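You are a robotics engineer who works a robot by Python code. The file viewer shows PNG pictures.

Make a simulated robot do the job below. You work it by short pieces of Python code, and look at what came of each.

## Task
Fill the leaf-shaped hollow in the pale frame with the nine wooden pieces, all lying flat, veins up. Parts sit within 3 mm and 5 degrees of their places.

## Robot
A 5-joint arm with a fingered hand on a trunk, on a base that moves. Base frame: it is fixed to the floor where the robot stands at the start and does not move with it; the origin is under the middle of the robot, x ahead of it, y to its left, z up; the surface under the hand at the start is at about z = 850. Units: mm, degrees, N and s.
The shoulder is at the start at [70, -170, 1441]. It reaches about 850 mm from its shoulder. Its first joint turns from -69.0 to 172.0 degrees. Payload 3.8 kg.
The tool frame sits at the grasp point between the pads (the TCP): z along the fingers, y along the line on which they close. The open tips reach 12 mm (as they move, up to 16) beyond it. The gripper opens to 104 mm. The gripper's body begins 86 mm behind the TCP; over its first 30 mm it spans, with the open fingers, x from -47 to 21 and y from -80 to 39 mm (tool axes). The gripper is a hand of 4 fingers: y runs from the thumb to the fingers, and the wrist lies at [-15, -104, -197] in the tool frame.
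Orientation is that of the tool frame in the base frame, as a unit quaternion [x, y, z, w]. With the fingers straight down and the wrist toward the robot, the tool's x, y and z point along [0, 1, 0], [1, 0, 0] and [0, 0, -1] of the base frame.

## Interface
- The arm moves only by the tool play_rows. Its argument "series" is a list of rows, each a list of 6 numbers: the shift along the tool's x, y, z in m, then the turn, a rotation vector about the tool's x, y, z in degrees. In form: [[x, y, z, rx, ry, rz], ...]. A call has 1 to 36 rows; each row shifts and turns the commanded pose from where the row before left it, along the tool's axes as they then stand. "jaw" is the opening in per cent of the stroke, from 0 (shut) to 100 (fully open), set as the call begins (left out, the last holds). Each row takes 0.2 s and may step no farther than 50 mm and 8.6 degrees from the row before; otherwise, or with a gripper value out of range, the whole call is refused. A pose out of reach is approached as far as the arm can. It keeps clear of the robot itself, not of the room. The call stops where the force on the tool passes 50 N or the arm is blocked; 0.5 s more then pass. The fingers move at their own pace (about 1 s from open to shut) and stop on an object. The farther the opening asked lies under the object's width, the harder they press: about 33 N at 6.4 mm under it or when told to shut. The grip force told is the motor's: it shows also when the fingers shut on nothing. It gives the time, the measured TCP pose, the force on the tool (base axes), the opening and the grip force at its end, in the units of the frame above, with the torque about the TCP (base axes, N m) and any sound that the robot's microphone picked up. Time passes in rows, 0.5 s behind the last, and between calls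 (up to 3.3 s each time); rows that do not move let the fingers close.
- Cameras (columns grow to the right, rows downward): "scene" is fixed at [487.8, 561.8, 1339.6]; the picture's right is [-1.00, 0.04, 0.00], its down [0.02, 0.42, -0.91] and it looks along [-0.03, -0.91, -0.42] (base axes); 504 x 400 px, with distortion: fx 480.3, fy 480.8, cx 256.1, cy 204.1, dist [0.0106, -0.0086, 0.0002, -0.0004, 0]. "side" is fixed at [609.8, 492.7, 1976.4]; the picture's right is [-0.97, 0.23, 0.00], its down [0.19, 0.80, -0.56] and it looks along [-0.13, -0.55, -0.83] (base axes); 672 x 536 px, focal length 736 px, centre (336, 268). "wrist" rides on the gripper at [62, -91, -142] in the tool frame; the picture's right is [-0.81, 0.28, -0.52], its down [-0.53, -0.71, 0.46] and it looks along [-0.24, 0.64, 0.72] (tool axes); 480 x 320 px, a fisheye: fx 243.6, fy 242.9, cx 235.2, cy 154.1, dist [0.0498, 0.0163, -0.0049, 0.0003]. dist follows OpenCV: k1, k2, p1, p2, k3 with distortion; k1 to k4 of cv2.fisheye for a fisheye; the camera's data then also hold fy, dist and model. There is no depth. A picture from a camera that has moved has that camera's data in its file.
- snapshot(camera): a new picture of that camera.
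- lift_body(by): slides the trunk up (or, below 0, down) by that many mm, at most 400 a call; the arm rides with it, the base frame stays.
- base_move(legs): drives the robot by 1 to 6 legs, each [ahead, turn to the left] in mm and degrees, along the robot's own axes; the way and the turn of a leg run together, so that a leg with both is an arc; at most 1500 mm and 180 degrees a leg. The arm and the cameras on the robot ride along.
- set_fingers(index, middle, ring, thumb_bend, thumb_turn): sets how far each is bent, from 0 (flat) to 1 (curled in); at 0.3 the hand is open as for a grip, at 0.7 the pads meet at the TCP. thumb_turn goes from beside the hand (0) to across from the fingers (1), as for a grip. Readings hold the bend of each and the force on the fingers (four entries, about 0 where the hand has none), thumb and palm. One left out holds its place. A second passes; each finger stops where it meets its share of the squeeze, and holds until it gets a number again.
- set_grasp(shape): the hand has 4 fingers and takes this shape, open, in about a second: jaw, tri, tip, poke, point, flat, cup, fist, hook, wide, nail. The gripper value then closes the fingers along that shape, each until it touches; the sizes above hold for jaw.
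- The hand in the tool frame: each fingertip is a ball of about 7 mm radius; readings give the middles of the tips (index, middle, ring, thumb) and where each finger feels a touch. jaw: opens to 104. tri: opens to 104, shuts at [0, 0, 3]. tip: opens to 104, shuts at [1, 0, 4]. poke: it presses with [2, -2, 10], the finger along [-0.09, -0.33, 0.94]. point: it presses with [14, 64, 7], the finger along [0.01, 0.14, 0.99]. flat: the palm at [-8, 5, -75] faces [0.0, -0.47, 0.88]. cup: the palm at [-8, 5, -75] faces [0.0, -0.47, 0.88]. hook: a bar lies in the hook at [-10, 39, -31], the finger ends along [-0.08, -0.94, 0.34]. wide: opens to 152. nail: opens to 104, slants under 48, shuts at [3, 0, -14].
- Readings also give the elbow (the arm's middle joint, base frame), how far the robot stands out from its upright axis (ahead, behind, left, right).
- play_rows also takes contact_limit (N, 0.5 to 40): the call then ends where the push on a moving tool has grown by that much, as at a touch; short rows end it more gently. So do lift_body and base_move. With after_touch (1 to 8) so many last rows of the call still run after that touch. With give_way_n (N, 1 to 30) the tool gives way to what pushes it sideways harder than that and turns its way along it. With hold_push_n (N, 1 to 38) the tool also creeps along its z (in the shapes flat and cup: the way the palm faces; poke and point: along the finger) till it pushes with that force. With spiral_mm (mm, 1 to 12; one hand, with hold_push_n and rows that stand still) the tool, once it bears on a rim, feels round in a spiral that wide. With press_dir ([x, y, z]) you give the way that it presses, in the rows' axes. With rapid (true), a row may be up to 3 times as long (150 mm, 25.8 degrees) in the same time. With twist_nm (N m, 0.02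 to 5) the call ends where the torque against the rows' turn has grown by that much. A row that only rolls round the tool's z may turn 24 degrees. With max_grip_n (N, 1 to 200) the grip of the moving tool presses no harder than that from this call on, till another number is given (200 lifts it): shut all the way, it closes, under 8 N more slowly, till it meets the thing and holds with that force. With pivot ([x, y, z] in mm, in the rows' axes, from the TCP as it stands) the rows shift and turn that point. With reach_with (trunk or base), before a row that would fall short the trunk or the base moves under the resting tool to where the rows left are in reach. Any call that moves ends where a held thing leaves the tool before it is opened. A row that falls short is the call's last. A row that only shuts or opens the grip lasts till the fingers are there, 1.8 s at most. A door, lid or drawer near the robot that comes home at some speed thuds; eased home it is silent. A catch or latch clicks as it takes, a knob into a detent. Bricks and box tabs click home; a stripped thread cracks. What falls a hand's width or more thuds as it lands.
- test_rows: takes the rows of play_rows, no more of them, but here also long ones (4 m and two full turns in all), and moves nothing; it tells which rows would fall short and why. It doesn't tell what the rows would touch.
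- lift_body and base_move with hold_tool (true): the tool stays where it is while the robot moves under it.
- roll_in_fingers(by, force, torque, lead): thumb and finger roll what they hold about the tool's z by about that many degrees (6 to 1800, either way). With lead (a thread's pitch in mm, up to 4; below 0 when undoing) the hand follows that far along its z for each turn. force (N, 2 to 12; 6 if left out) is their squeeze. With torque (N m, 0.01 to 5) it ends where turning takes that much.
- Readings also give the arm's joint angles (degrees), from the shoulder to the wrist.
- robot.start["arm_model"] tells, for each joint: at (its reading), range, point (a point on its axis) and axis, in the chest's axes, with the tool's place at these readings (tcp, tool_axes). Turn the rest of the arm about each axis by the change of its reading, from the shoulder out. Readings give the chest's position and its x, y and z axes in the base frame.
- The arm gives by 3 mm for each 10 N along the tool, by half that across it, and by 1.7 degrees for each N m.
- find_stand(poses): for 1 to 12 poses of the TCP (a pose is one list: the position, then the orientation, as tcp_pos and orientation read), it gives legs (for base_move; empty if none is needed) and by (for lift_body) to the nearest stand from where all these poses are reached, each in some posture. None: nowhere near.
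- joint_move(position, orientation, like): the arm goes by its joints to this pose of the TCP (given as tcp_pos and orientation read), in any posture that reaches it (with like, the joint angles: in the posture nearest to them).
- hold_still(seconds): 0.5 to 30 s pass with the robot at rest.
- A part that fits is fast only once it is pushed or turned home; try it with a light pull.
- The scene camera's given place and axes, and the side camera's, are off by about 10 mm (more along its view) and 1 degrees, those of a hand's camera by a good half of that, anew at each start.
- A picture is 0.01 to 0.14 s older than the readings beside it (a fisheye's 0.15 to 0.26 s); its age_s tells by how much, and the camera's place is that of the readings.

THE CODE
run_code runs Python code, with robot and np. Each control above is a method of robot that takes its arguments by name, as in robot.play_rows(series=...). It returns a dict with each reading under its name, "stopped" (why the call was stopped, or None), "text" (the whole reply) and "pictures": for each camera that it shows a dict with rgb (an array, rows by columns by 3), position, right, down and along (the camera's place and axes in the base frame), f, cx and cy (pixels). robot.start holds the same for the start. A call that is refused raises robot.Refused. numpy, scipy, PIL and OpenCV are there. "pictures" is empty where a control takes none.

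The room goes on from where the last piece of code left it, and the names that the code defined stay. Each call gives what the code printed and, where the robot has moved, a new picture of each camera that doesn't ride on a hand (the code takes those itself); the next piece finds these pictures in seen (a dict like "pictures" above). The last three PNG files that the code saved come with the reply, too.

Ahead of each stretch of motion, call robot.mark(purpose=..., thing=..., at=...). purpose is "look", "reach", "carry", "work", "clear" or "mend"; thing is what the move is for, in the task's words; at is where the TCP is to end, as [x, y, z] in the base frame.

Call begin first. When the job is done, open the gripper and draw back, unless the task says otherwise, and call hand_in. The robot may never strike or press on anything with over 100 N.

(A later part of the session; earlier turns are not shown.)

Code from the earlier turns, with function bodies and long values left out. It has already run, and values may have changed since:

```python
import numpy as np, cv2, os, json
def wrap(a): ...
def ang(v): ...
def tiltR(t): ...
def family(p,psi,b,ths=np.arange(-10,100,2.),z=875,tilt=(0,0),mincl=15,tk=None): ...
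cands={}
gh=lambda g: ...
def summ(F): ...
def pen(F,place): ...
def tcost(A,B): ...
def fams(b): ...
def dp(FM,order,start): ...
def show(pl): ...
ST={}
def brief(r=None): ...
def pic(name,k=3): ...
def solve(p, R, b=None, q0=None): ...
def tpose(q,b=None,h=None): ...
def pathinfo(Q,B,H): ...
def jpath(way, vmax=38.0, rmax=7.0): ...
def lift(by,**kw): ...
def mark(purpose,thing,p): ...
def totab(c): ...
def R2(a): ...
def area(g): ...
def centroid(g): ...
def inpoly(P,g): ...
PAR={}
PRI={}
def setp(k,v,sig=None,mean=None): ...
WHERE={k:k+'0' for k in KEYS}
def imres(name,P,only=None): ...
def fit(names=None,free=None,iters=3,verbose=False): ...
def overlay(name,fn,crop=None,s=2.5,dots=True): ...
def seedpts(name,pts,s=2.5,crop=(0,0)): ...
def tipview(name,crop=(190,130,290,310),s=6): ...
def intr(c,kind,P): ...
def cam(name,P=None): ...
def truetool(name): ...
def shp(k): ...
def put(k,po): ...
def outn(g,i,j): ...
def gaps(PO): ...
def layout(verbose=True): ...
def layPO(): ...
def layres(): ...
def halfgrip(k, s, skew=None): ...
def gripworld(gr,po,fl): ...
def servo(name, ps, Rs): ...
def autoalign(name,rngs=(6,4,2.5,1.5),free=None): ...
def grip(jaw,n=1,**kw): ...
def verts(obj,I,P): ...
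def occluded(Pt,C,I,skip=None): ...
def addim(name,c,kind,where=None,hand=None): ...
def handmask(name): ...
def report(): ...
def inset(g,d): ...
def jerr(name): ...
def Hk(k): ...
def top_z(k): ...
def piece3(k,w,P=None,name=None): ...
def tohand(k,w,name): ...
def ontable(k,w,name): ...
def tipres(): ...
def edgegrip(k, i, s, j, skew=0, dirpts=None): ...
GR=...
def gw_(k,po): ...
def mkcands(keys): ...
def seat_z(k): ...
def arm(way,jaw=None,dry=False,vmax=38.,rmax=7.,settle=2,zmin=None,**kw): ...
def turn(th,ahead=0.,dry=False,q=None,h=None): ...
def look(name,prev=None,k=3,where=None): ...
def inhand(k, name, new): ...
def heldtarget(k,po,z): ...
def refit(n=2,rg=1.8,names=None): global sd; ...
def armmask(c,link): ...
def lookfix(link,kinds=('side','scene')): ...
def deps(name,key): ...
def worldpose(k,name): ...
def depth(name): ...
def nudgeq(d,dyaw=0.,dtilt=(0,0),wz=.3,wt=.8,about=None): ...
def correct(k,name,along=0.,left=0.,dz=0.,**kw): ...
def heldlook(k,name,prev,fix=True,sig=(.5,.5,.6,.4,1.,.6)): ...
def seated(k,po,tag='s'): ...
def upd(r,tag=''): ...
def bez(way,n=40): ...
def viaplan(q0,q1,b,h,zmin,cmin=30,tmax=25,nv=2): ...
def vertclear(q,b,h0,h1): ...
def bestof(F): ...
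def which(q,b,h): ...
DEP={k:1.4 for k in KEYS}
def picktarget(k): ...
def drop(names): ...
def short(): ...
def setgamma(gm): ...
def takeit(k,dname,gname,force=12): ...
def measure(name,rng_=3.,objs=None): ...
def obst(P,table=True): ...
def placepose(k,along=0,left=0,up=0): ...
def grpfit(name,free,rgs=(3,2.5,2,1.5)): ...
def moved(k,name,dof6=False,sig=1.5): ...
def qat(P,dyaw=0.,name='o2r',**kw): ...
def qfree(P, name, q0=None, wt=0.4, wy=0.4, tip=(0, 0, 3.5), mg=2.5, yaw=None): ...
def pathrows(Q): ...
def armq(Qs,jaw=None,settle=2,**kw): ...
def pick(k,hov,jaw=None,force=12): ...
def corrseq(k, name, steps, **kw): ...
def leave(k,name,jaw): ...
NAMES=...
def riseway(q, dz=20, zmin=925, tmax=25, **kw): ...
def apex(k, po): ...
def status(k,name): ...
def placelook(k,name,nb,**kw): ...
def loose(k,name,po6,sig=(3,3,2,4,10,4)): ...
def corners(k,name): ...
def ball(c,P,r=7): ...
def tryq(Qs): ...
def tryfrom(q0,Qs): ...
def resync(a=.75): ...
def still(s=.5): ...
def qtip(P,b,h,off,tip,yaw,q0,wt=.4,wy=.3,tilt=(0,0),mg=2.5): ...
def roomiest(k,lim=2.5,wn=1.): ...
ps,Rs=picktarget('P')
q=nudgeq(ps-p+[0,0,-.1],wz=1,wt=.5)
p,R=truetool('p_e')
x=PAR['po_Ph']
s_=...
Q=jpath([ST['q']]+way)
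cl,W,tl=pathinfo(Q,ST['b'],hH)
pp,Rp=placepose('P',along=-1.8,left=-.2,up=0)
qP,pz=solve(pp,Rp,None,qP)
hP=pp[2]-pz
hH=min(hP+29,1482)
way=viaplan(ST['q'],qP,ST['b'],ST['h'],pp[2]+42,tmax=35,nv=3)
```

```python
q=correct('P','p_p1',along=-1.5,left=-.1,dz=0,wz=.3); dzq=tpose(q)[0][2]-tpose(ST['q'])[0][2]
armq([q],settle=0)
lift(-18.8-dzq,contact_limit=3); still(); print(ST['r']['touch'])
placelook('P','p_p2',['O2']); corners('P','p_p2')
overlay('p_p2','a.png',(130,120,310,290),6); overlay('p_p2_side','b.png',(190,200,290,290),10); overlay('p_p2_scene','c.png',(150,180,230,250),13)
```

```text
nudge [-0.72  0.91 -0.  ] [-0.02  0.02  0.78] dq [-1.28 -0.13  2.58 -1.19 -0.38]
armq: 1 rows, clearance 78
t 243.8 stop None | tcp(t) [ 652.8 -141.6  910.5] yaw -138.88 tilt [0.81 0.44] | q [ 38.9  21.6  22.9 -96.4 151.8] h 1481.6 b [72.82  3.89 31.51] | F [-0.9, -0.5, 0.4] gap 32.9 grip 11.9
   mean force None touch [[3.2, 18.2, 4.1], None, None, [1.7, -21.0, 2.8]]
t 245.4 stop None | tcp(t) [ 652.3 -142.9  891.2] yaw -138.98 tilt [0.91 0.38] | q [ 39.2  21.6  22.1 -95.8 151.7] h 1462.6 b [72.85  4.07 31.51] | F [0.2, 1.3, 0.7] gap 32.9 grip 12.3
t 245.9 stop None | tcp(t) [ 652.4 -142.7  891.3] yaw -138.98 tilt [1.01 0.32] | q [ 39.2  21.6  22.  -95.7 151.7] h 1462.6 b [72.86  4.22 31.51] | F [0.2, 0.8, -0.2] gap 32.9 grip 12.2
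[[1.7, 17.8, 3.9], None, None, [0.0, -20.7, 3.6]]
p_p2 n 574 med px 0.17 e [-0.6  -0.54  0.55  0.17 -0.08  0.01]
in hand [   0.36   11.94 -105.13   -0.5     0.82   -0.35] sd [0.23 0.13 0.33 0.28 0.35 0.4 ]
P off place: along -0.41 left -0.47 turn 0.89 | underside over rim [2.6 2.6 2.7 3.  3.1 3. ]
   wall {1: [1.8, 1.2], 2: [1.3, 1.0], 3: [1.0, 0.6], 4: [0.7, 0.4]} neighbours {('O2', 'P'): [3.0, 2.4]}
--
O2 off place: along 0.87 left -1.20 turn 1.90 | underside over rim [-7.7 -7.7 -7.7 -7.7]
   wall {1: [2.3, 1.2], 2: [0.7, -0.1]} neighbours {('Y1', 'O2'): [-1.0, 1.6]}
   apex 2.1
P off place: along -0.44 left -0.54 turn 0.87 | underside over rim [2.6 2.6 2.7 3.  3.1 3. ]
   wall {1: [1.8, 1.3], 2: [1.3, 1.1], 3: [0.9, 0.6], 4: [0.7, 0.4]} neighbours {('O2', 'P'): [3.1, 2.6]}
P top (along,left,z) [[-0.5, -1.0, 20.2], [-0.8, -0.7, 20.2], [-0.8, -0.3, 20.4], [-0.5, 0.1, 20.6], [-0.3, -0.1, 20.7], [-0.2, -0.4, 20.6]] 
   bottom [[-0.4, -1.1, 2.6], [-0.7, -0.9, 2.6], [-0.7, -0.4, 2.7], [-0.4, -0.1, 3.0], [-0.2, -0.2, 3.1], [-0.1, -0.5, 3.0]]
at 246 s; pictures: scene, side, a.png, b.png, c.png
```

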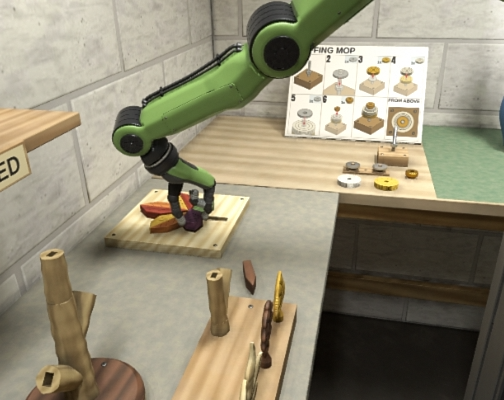

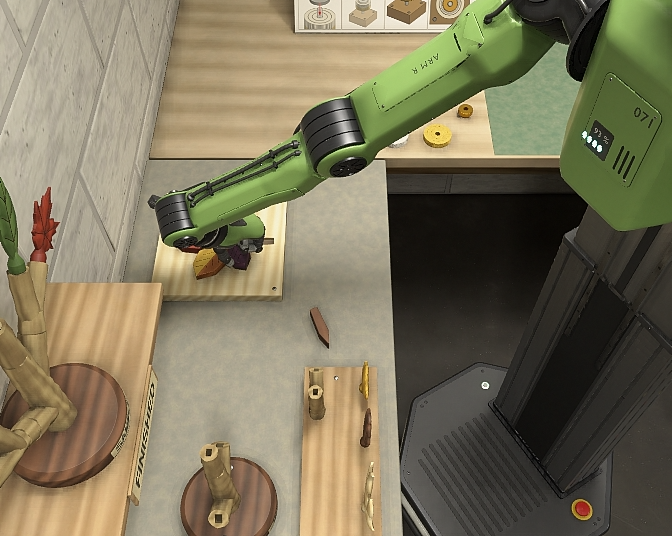

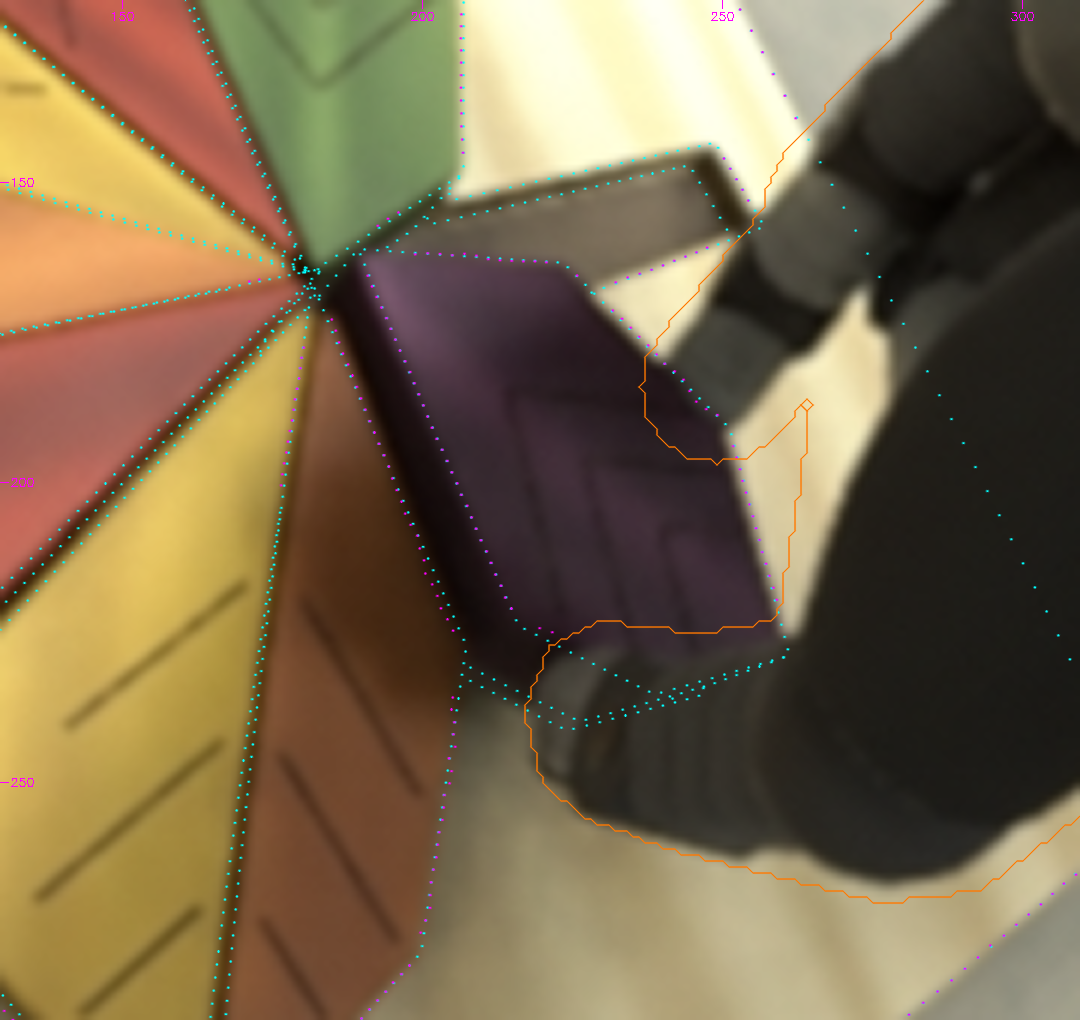

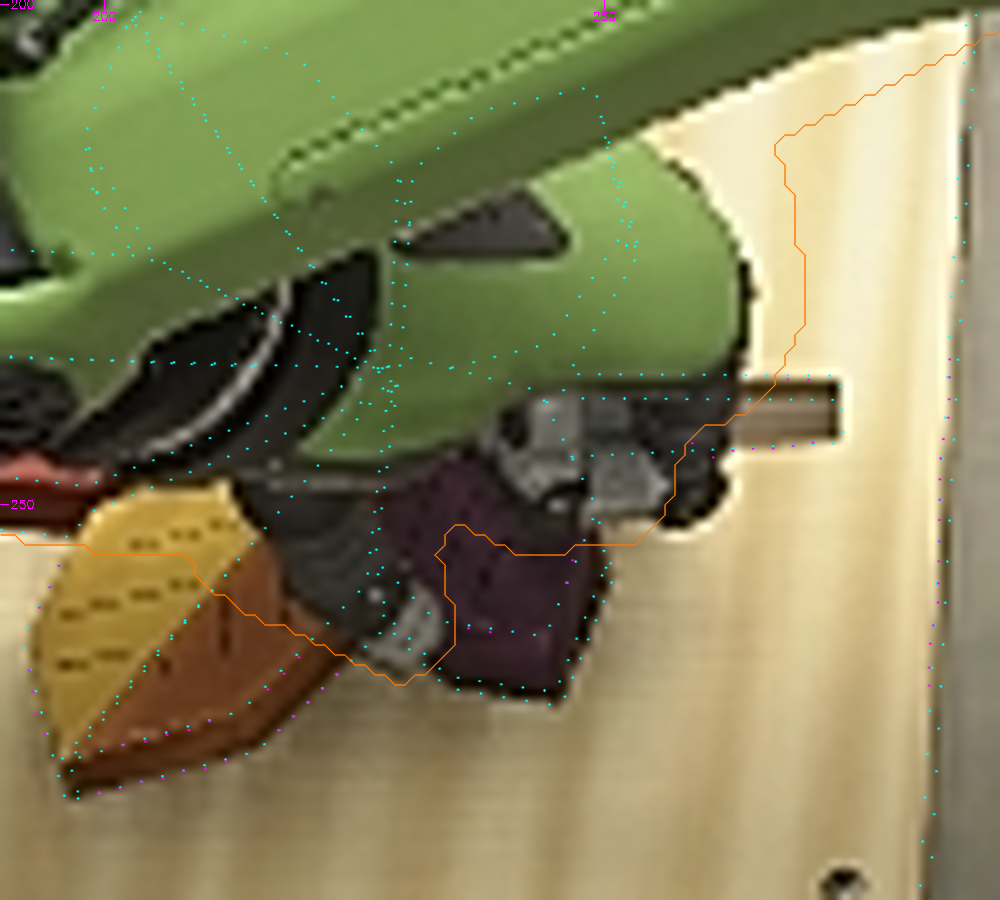

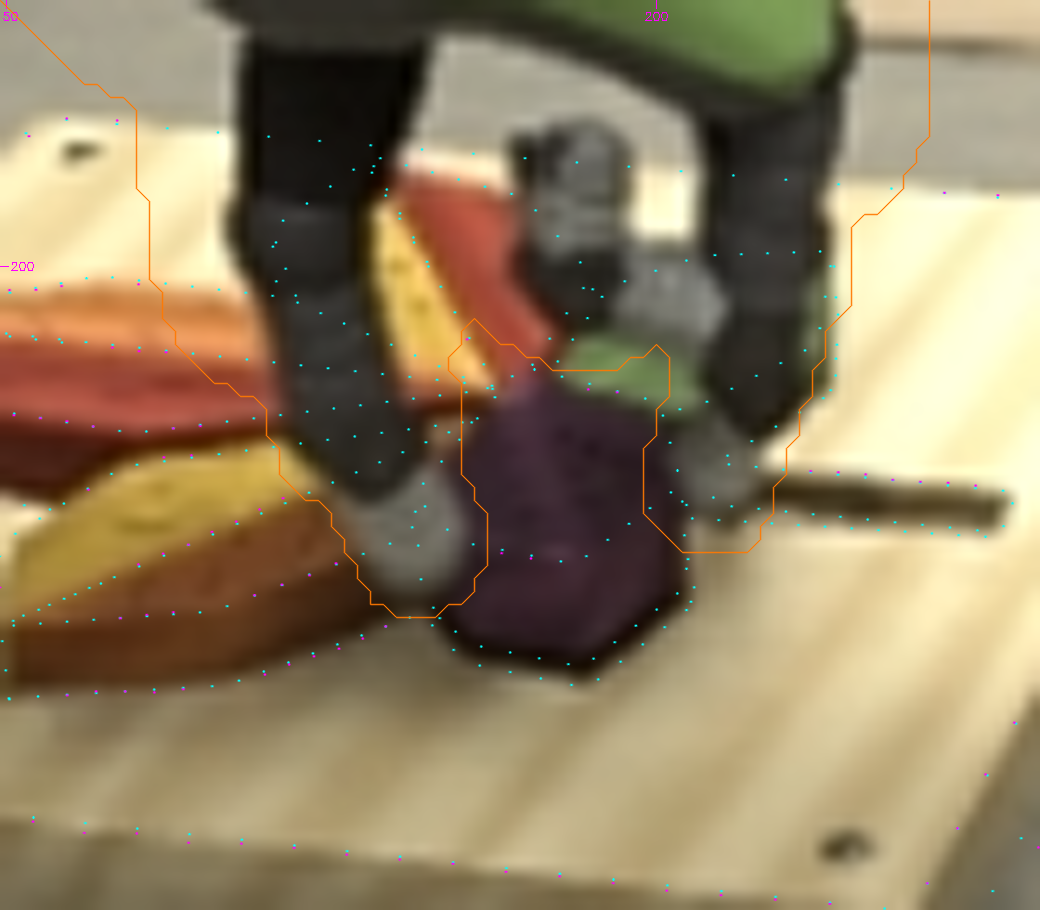

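```python
q=correct('P','p_p2',along=-1.1,left=-.1,dz=-.3,wz=.3); dzq=tpose(q)[0][2]-tpose(ST['q'])[0][2]
armq([q],settle=0)
lift(-6.2-dzq,contact_limit=2); print(ST['r']['touch'],ST['r']['finger forces'])
placelook('P','p_p3',['O2']); corners('P','p_p3')
overlay('p_p3','a.png',(130,120,310,290),6); overlay('p_p3_side','b.png',(190,200,290,290),10); overlay('p_p3_scene','c.png',(150,180,230,250),13)
```

```text
nudge [ 0.03 -0.66 -0.31] [-0.04  0.04 -0.87] dq [ 1.24  0.08 -2.58  1.13  0.5 ]
armq: 1 rows, clearance 64
t 246.4 stop None | tcp(t) [ 653.5 -142.5  891.3] yaw -139.55 tilt [1.07 0.42] | q [ 40.1  21.7  20.4 -94.9 152. ] h 1462.6 b [72.86  4.34 31.51] | F [-0.5, 0.6, -0.5] gap 32.9 grip 11.8
   mean force None touch [[2.8, 18.3, 3.6], None, None, [0.5, -21.3, 3.9]]
t 247.3 stop None | tcp(t) [ 653.6 -143.7  887. ] yaw -139.39 tilt [1.07 0.42] | q [ 40.1  21.7  20.  -94.6 152. ] h 1456.6 b [72.92  4.24 31.51] | F [0.0, -0.3, -1.0] gap 32.9 grip 12.0
[[1.6, 17.5, 4.3], None, None, [-0.1, -20.7, 2.4]] [11.0, 0.0, 0.0, 0.1, 11.5, 0.1]
p_p3 n 578 med px 0.15 e [-0.29 -0.28  0.74  0.15 -0.05 -0.02]
in hand [   0.55   11.83 -104.85   -0.69    0.81   -0.25] sd [0.24 0.13 0.33 0.3  0.35 0.42]
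P off place: along -0.89 left -0.15 turn 0.67 | underside over rim [-2.2 -2.3 -2.1 -1.8 -1.8 -1.8]
   wall {1: [1.4, 0.9], 2: [1.3, 1.2], 3: [1.5, 1.2], 4: [1.1, 0.9]} neighbours {('O2', 'P'): [3.4, 2.7]}
--
O2 off place: along 0.90 left -1.19 turn 1.76 | underside over rim [-7.7 -7.7 -7.7 -7.7]
   wall {1: [2.2, 1.2], 2: [0.7, -0.0]} neighbours {('Y1', 'O2'): [-0.8, 1.5]}
   apex 2.1
P off place: along -0.89 left -0.12 turn 0.66 | underside over rim [-2.2 -2.3 -2.1 -1.9 -1.8 -1.8]
   wall {1: [1.4, 0.9], 2: [1.3, 1.1], 3: [1.5, 1.2], 4: [1.1, 0.9]} neighbours {('O2', 'P'): [3.3, 2.7]}
P top (along,left,z) [[-0.9, -0.4, 15.4], [-1.2, -0.2, 15.3], [-1.2, 0.1, 15.5], [-1.0, 0.4, 15.8], [-0.8, 0.2, 15.8], [-0.7, 0.0, 15.8]] 
   bottom [[-0.8, -0.6, -2.2], [-1.1, -0.4, -2.3], [-1.1, -0.0, -2.1], [-0.9, 0.2, -1.9], [-0.7, 0.1, -1.8], [-0.6, -0.1, -1.8]]
at 247 s; pictures: scene, side, a.png, b.png, c.png
```

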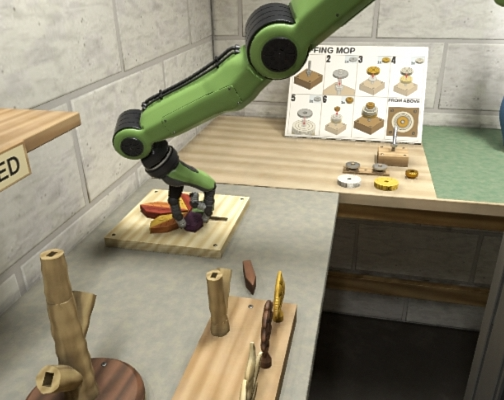

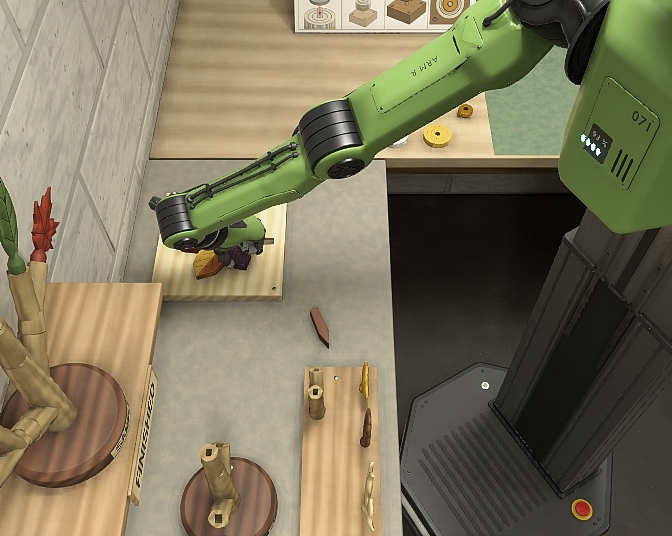

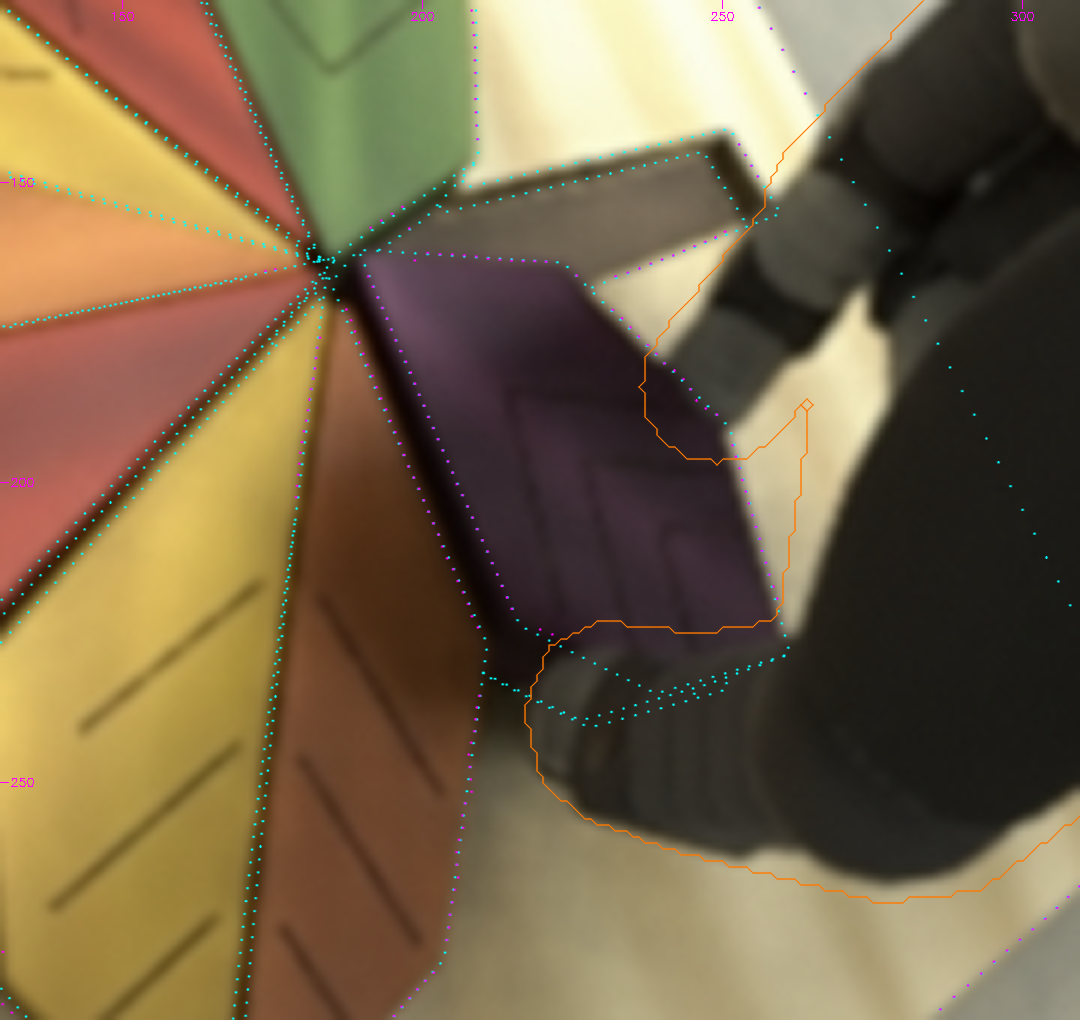

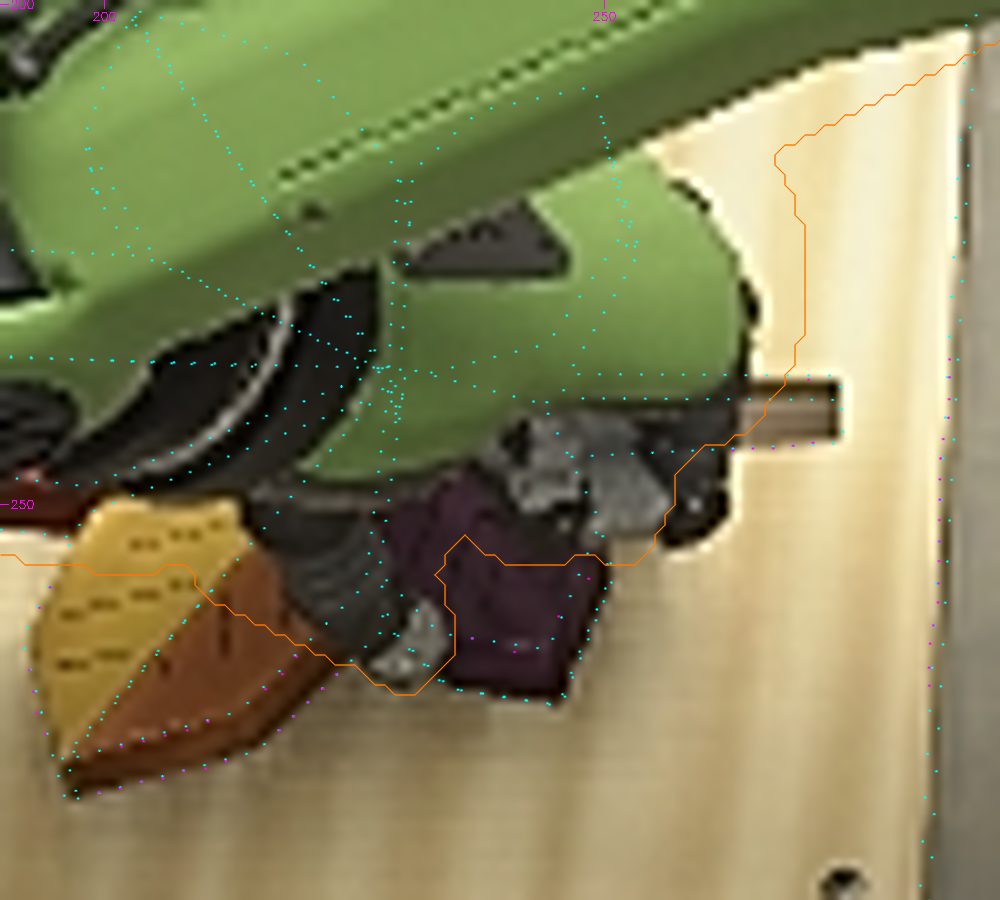

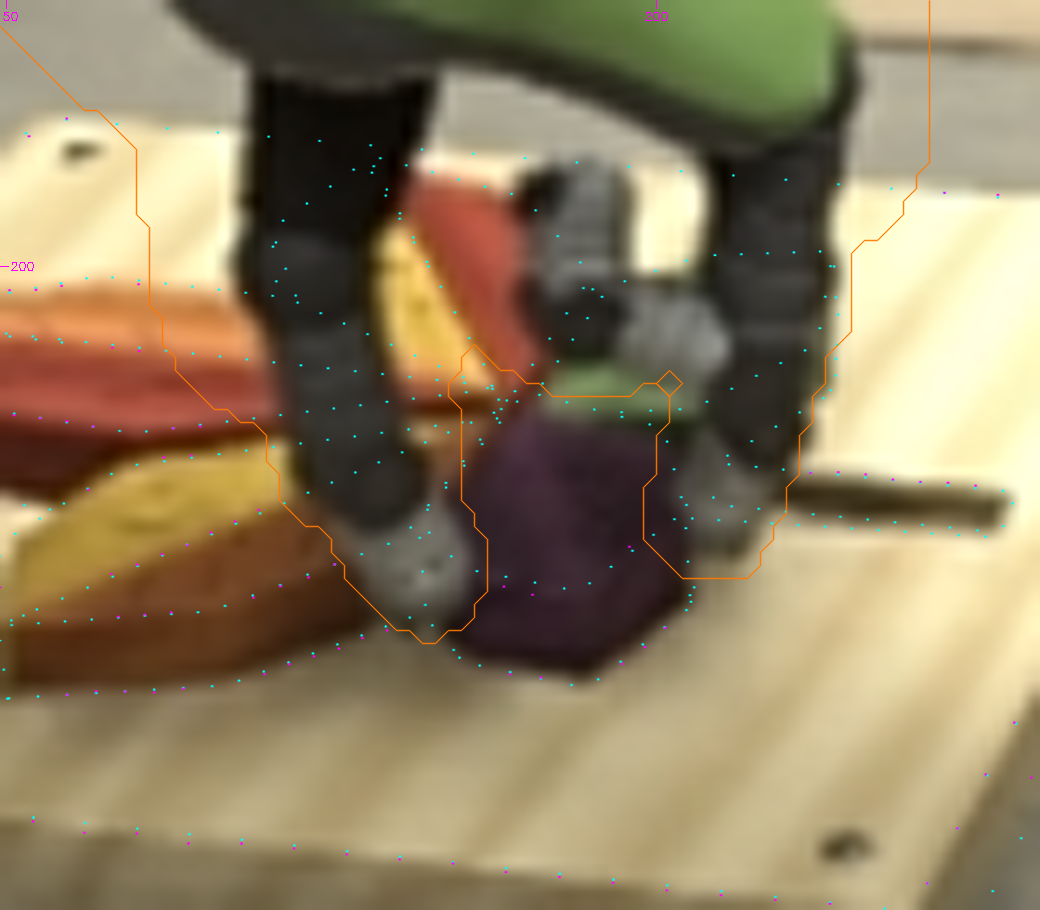

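```python
Qs=corrseq('P','p_p3',[(-.4,-.1,-1.3),(.2,-.1,-2.5),(.8,-.1,-3.4)],wt=.5)
mark('carry',NAMES['P'],placepose('P')[0])
r=armq(np.array(Qs),settle=2,contact_limit=2.5); print(r['finger forces'])
placelook('P','p_p4',['O2']); corners('P','p_p4')
overlay('p_p4','a.png',(130,120,310,290),6); overlay('p_p4_scene','c.png',(150,180,230,250),13)
```

```text
nudge [-0.15  0.49 -1.3 ] [ 0.09 -0.11 -0.66] dq [ 1.12 -0.03 -2.45  1.35  0.47]
nudge [-0.43  1.02 -2.5 ] [ 0.16 -0.21 -0.66] dq [ 1.21 -0.1  -2.83  1.76  0.53]
nudge [-0.7   1.55 -3.4 ] [ 0.21 -0.28 -0.66] dq [ 1.26 -0.16 -3.07  2.03  0.59]
armq: 5 rows, clearance 54
t 249.0 stop stopped in row 5: the force on the tool changed by as much as was asked; the commanded pose now lies on the row's line, as far along as the tool got | tcp(t) [ 652.3 -141.8  881. ] yaw -140.32 tilt [0.91 0.37] | q [ 41.2  21.6  17.9 -93.8 152.6] h 1456.6 b [72.91  4.22 31.51] | F [0.0, 0.1, -0.2] gap 33.3 grip 11.7
   mean force [-0.1, 0.16, 0.11] touch [[1.5, 16.9, 4.5], None, None, [1.1, -20.8, 3.1]]
[11.1, 0.0, 0.0, 0.0, 11.4, 0.0]
p_p4 n 654 med px 0.19 e [-0.41  0.42  0.69  0.13  0.04 -0.01]
in hand [   0.99   12.44 -105.66   -0.71    0.14    0.33] sd [0.23 0.13 0.32 0.29 0.32 0.39]
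P off place: along -0.18 left -0.10 turn -0.98 | underside over rim [-6.4 -6.8 -7.  -6.8 -6.4 -6.3]
   wall {1: [0.8, 1.2], 2: [0.7, 1.4], 3: [0.4, 0.7], 4: [0.5, 0.8]} neighbours {('O2', 'P'): [4.6, 2.7]}
--
O2 off place: along 1.11 left -1.88 turn 1.60 | underside over rim [-7.7 -7.7 -7.7 -7.7]
   wall {1: [2.9, 1.9], 2: [1.2, 0.5]} neighbours {('Y1', 'O2'): [-1.4, 0.7]}
   apex 1.4
P off place: along -0.33 left -0.40 turn -1.18 | underside over rim [-6.6 -7.  -7.1 -7.  -6.7 -6.5]
   wall {1: [1.0, 1.5], 2: [1.0, 1.8], 3: [0.3, 0.7], 4: [0.2, 0.5]} neighbours {('O2', 'P'): [4.9, 3.0]}
P top (along,left,z) [[-0.3, 0.5, 11.0], [0.1, 0.2, 10.6], [0.1, -0.4, 10.5], [-0.3, -0.9, 10.6], [-0.6, -0.7, 10.9], [-0.7, -0.3, 11.1]] 
   bottom [[-0.4, 0.3, -6.6], [0.0, -0.1, -7.0], [0.0, -0.7, -7.1], [-0.4, -1.1, -7.0], [-0.7, -0.9, -6.7], [-0.8, -0.5, -6.5]]
at 249 s; pictures: scene, side, a.png, c.png
```

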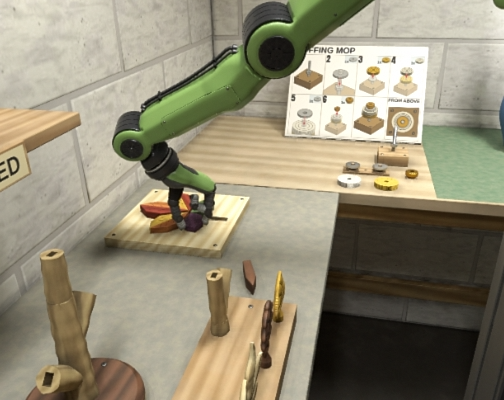

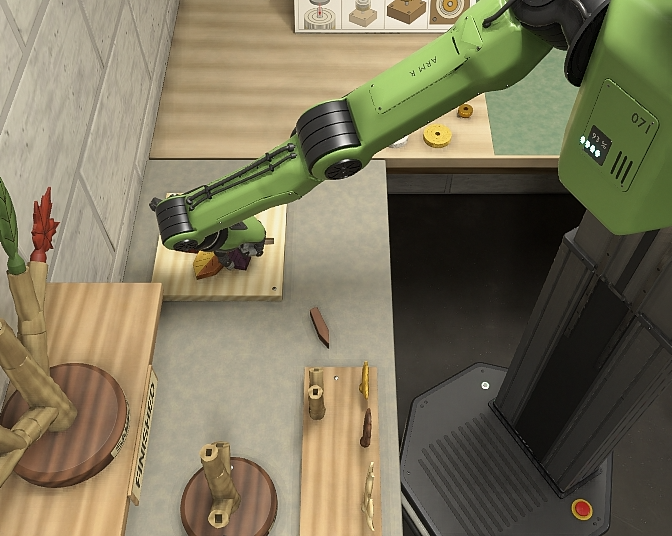

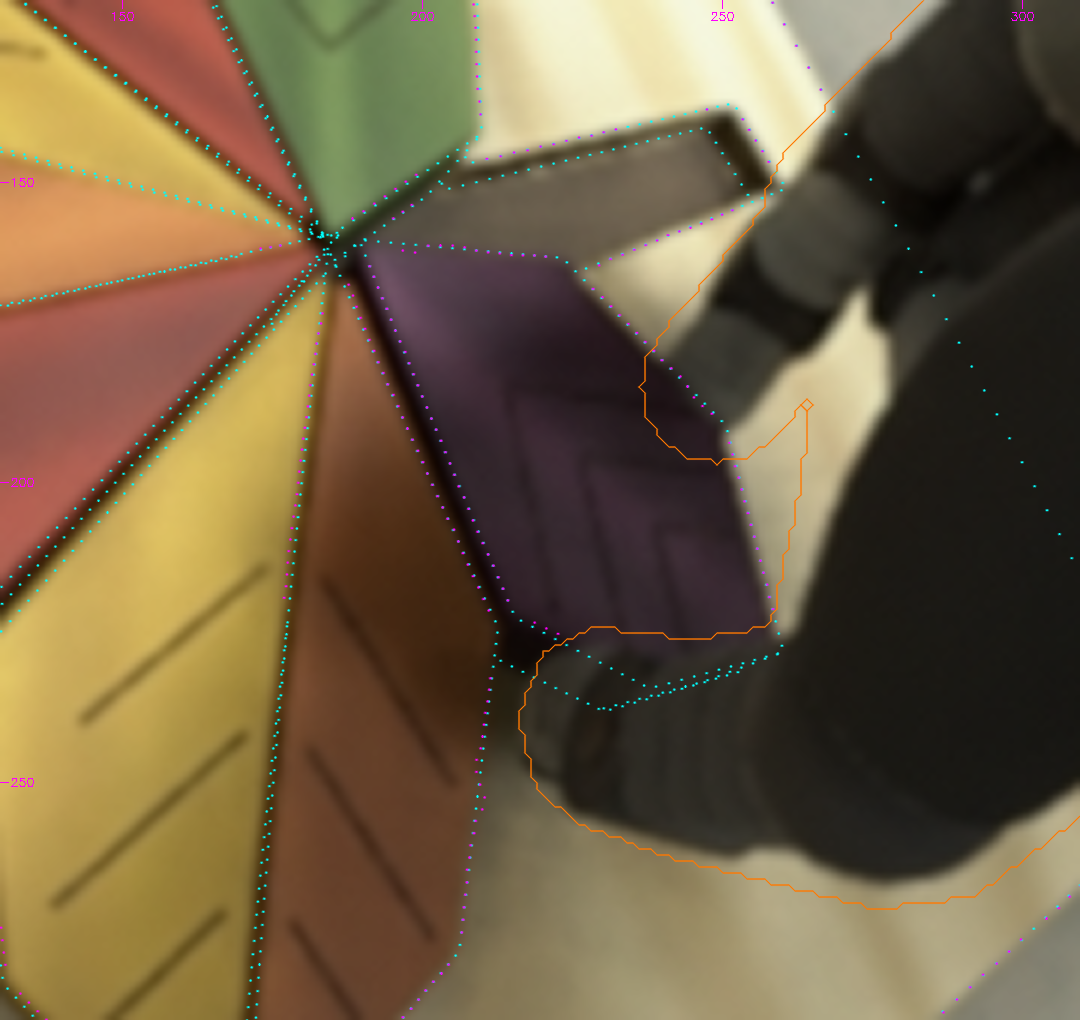

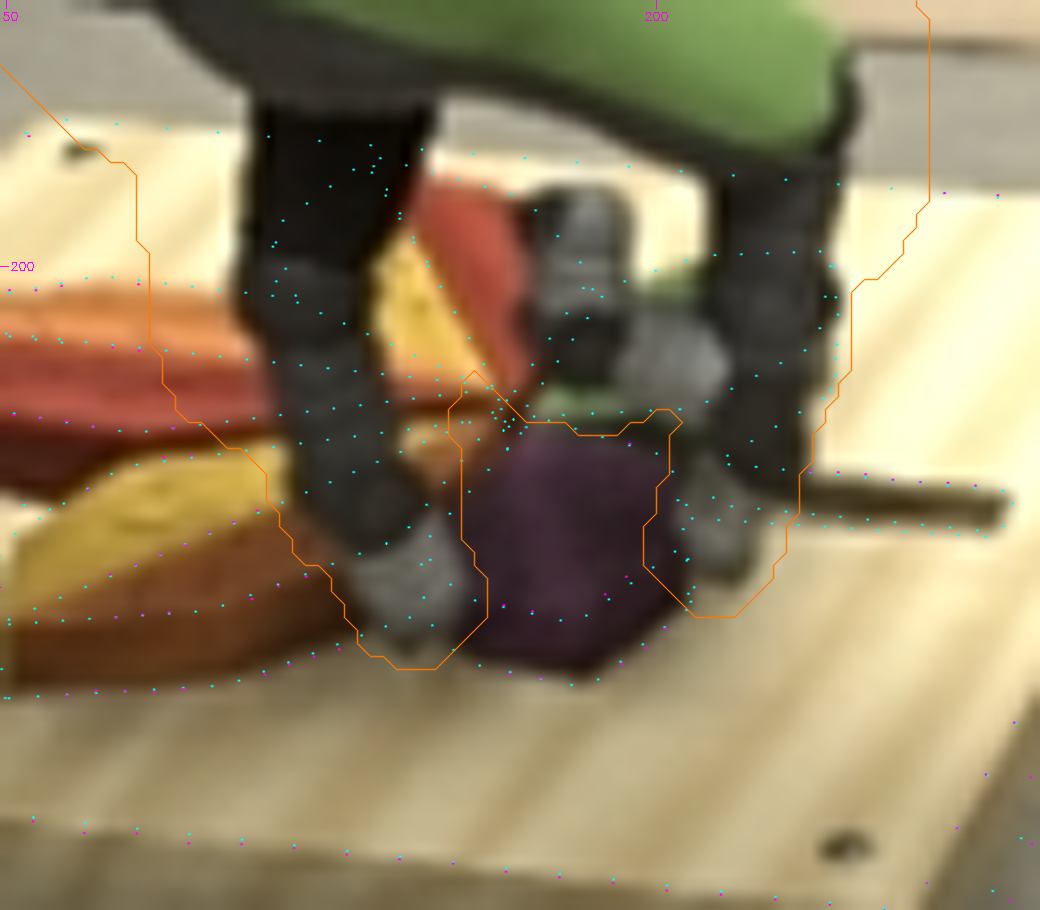

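```python
po,zb_=worldpose('P','p_p4'); p,R=truetool('p_p4'); mark('clear',NAMES['P'],p+[0,0,25])
q=nudgeq(np.array([0,0,1.2]),wz=1,wt=.5)
r=armq(np.array([q]),jaw=39,settle=2); seated('P',po); print(r['fingertips'],r['finger forces'])
look('p_r'); autoalign('p_r',(3,2,1.5)); lookfix('p_r'); f=loose('P','p_r',np.r_[po,0,0,0],(2,2,2,2,3,3)); f2=moved('O2','p_r',sig=1); grpfit('p_r',[f,f2],(3,2.5,2,1.5)); status('P','p_r'); corners('P','p_r'); status('O2','p_r')
overlay('p_r','a.png',(130,120,310,290),6); overlay('p_r_scene','c.png',(150,180,230,250),13)
```

```text
nudge [0.  0.  1.2] [-0.1   0.12  0.  ] dq [-0.2   0.02  0.61 -0.56  0.  ]
armq: 3 rows, clearance 56
t 250.1 stop None | tcp(t) [ 651.6 -143.2  882.6] yaw -140.32 tilt [0.91 0.37] | q [ 41.2  21.6  18.1 -94.  152.6] h 1456.6 b [72.91  4.22 31.51] | F [-0.1, 0.2, 1.1] gap 39.8 grip 0.1
   mean force [-0.35, -0.18, -0.04] touch None
[[0.0, 25.9, 3.6], [-8.5, -3.5, -54.9], [-24.7, -5.5, -64.0], [0.6, -29.0, 3.2]] [0.0, 0.0, 0.0, 0.0, 0.0, 0.0]
p_r n 644 med px 0.23 e [ 0.78 -0.05  0.39  0.03  0.17 -0.13]
P off place: along -0.63 left 0.07 turn 0.02 | underside over rim [-8.  -8.8 -9.4 -9.6 -9.  -8.5]
   wall {1: [1.0, 0.8], 2: [0.9, 1.1], 3: [1.2, 1.1], 4: [1.1, 1.0]} neighbours {('O2', 'P'): [4.4, 3.4]}
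P top (along,left,z) [[-0.3, 0.3, 9.6], [-0.4, 0.3, 8.8], [-0.4, 0.3, 8.2], [-0.4, 0.3, 8.0], [-0.3, 0.3, 8.6], [-0.3, 0.3, 9.1]] 
   bottom [[-0.7, -0.0, -8.0], [-0.7, -0.0, -8.8], [-0.7, -0.0, -9.4], [-0.7, -0.0, -9.6], [-0.7, -0.0, -9.0], [-0.7, -0.0, -8.5]]
O2 off place: along 1.06 left -1.70 turn 1.68 | underside over rim [-7.7 -7.7 -7.7 -7.7]
   wall {1: [2.7, 1.7], 2: [1.1, 0.3]} neighbours {('Y1', 'O2'): [-1.3, 0.9], ('O2', 'P'): [4.8, 3.8]}
   apex 1.6
at 250 s; pictures: scene, side, a.png, c.png
```

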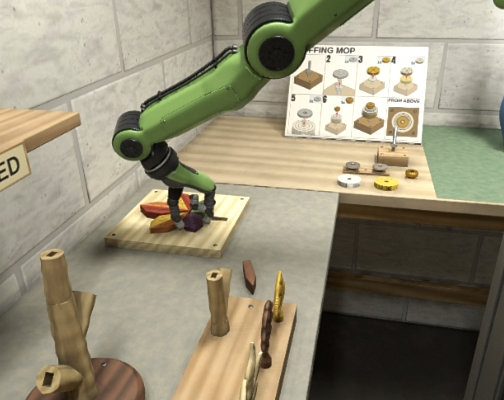

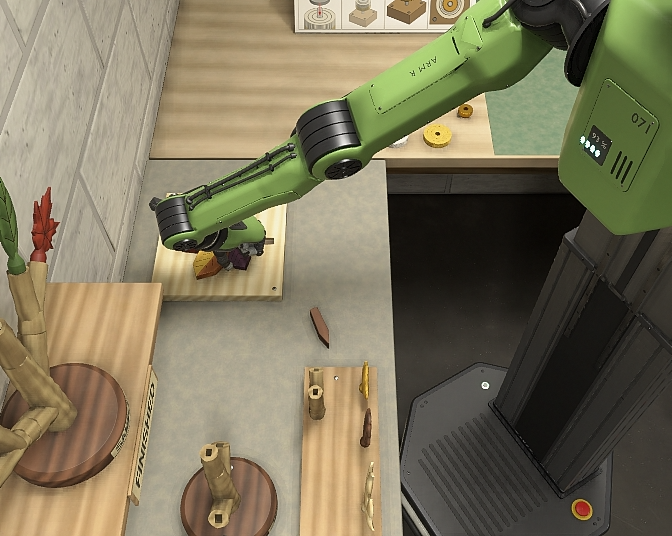

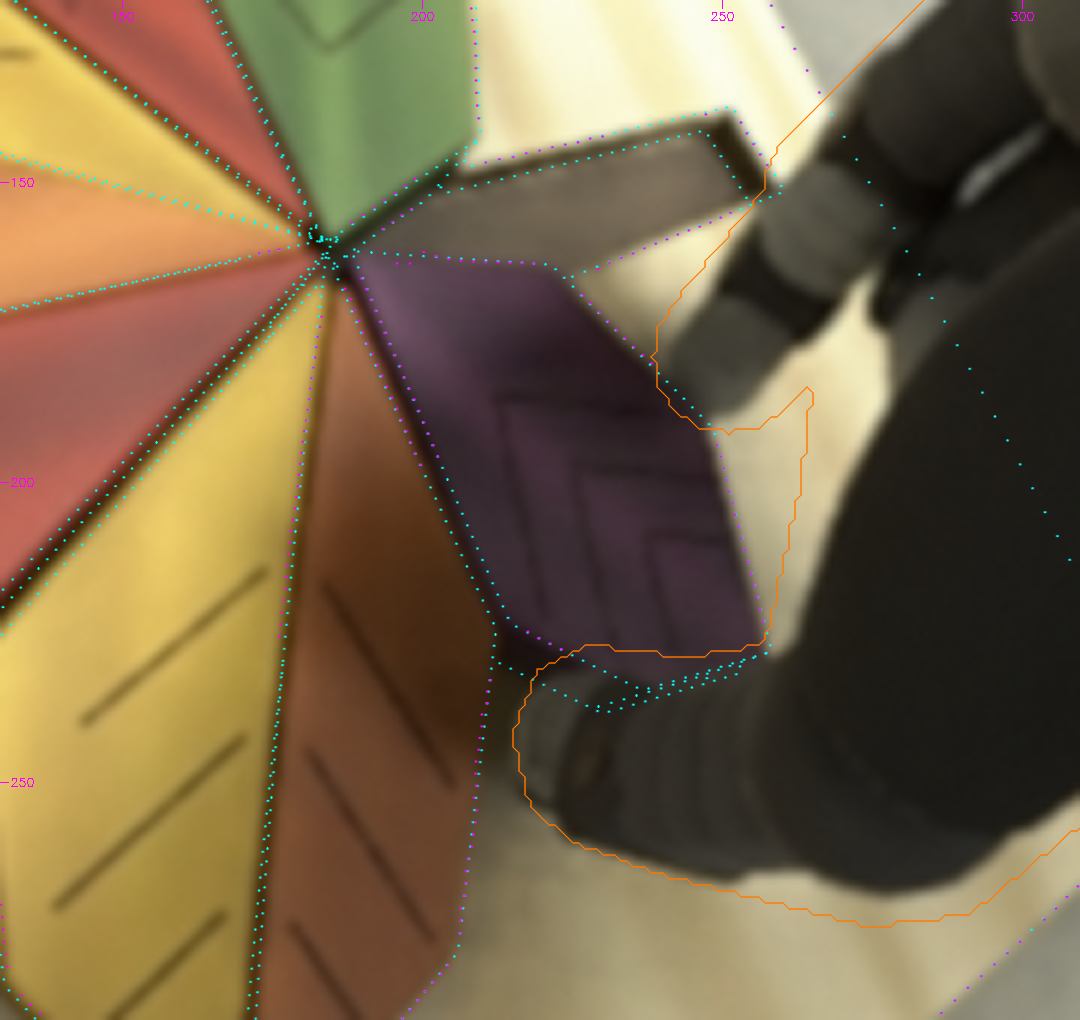

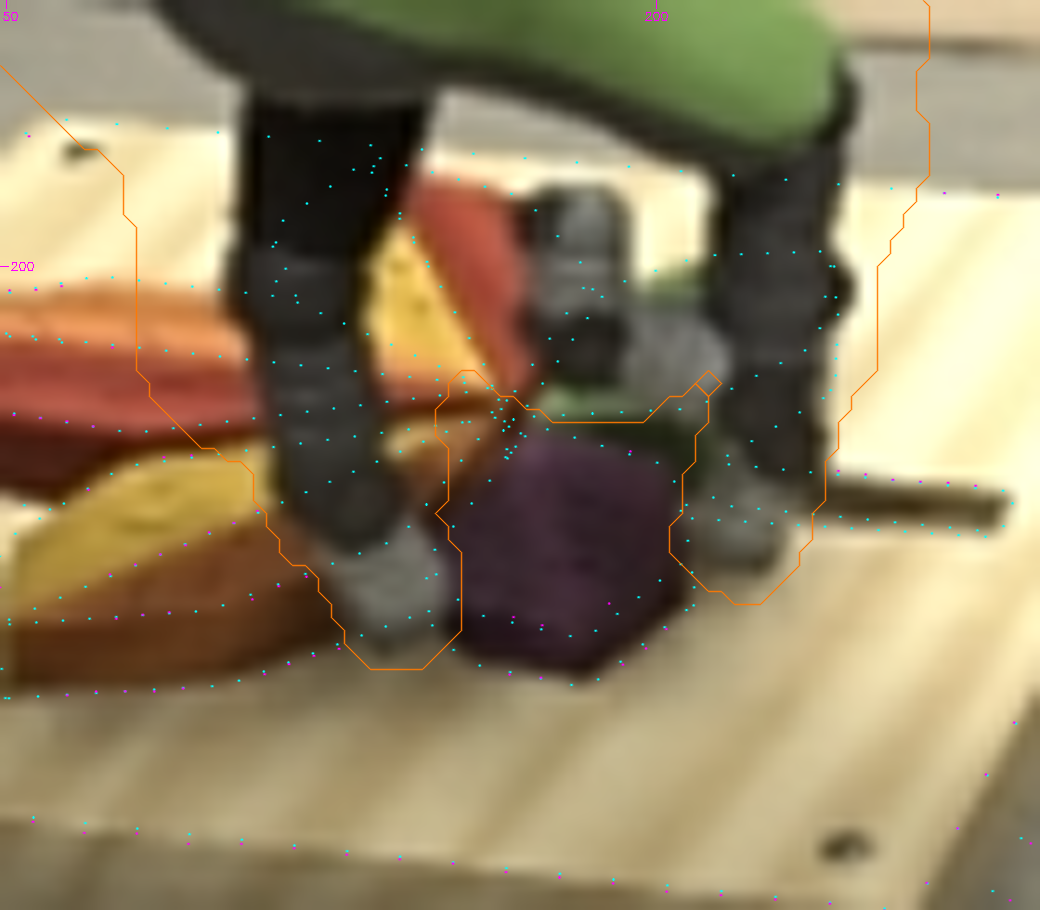

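```python
x=PAR['po_'+WHERE['P']]; x[3:]=0; PRI['po_'+WHERE['P']]=(x.copy(),np.array([3,3,3,1e-3,1e-3,1e-3]))
LP=layPO(); gS=put('S',LP['S']); print(gS.round(1).tolist(),LP['S'],R2(LP['S'][2])@centroid(shp('S'))+LP['S'][:2],put('S',PAR['po_S0'][:3]).round(1).tolist())
for i,j in ((1,3),(3,1)):
    for s in (16,19,22,30,33):
        g=edgegrip('S',i,s,j); print(i,s,(R2(LP['S'][2])@g['p']+LP['S'][:2]).round(1),'yaw %.1f w %.1f off %.1f'%(wrap(g['a']+LP['S'][2]),g['w'],g['off']))
```

```text
[[675.8, -185.7], [651.0, -195.0], [599.6, -195.2], [598.3, -181.2], [649.5, -177.5]] [ 633.5  -186.86 -178.04] [ 632.75 -186.92] [[492.3, 29.5], [509.4, 9.4], [527.1, -38.8], [514.4, -44.8], [493.5, 2.1]]
1 16 [ 634.5 -186.8] yaw -87.8 w 16.5 off -1.8
1 19 [ 631.5 -186.9] yaw -87.8 w 16.2 off 1.2
1 22 [ 628.5 -187. ] yaw -87.8 w 16.0 off 4.2
1 30 [ 620.5 -187.3] yaw -87.8 w 15.5 off 12.2
1 33 [ 617.5 -187.5] yaw -87.8 w 15.3 off 15.2
3 16 [ 614.3 -187.6] yaw 92.2 w 15.1 off -18.4
3 19 [ 617.3 -187.5] yaw 92.2 w 15.3 off -15.4
3 22 [ 620.3 -187.3] yaw 92.2 w 15.5 off -12.4
3 30 [ 628.3 -187. ] yaw 92.2 w 16.0 off -4.4
3 33 [ 631.3 -186.9] yaw 92.2 w 16.2 off -1.4
at 250 s; pictures: none, as the robot has not moved
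```

```python
GR['S']=(edgegrip('S',1,19.5,3),0); DEP['S']=0.3; mkcands(['S']); _,p1,a1,p2,a2,_=cands['S']; print(p1,a1,p2,a2)
F=family(p1,a1,ST['b'][:2],ths=np.arange(34,44,1.),z=874,mincl=5); print(F[:,2:].round(1))
F=family(p2,a2,ST['b'][:2],ths=np.arange(33,42,1.),z=886); print(F[:,2:].round(1))
```

```text
[508.69 -12.11] 22.119058845649278 [ 631.01 -186.94] -87.81087994292791
[[  38.  1456.2  -25.9   19.4  105.2  -44.8   29.9   47.    38.8    1.     4.2]
 [  39.  1442.5  -27.4   21.5  108.5  -46.9   32.7   47.    35.5    0.9    3.8]
 [  40.  1429.5  -29.    23.6  111.5  -48.9   35.7   47.    32.5    0.9    3.5]
 [  41.  1416.7  -30.5   26.   114.4  -50.7   38.9   47.    29.6    0.8    3.3]
 [  42.  1404.1  -32.1   28.6  117.2  -52.5   42.3   47.    26.8    0.7    3.1]
 [  43.  1391.2  -33.8   31.4  119.9  -54.2   46.1   47.    24.1    0.7    2.9]]
[[  34.  1379.6    2.9   33.2   89.  -110.   114.7   59.     5.     0.4    2. ]
 [  35.  1400.8    2.1   32.7   85.5 -106.3  116.1   59.     8.7    0.4    1.8]
 [  36.  1420.3    1.4   32.3   82.  -102.8  117.3   59.    12.2    0.4    1.7]
 [  37.  1438.4    1.1   31.9   78.5  -99.4  118.4   59.    15.6    0.4    1.5]
 [  38.  1455.2    0.8   31.6   74.9  -96.2  119.5   59.    18.8    0.4    1.4]]
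at 250 s; pictures: none, as the robot has not moved
```

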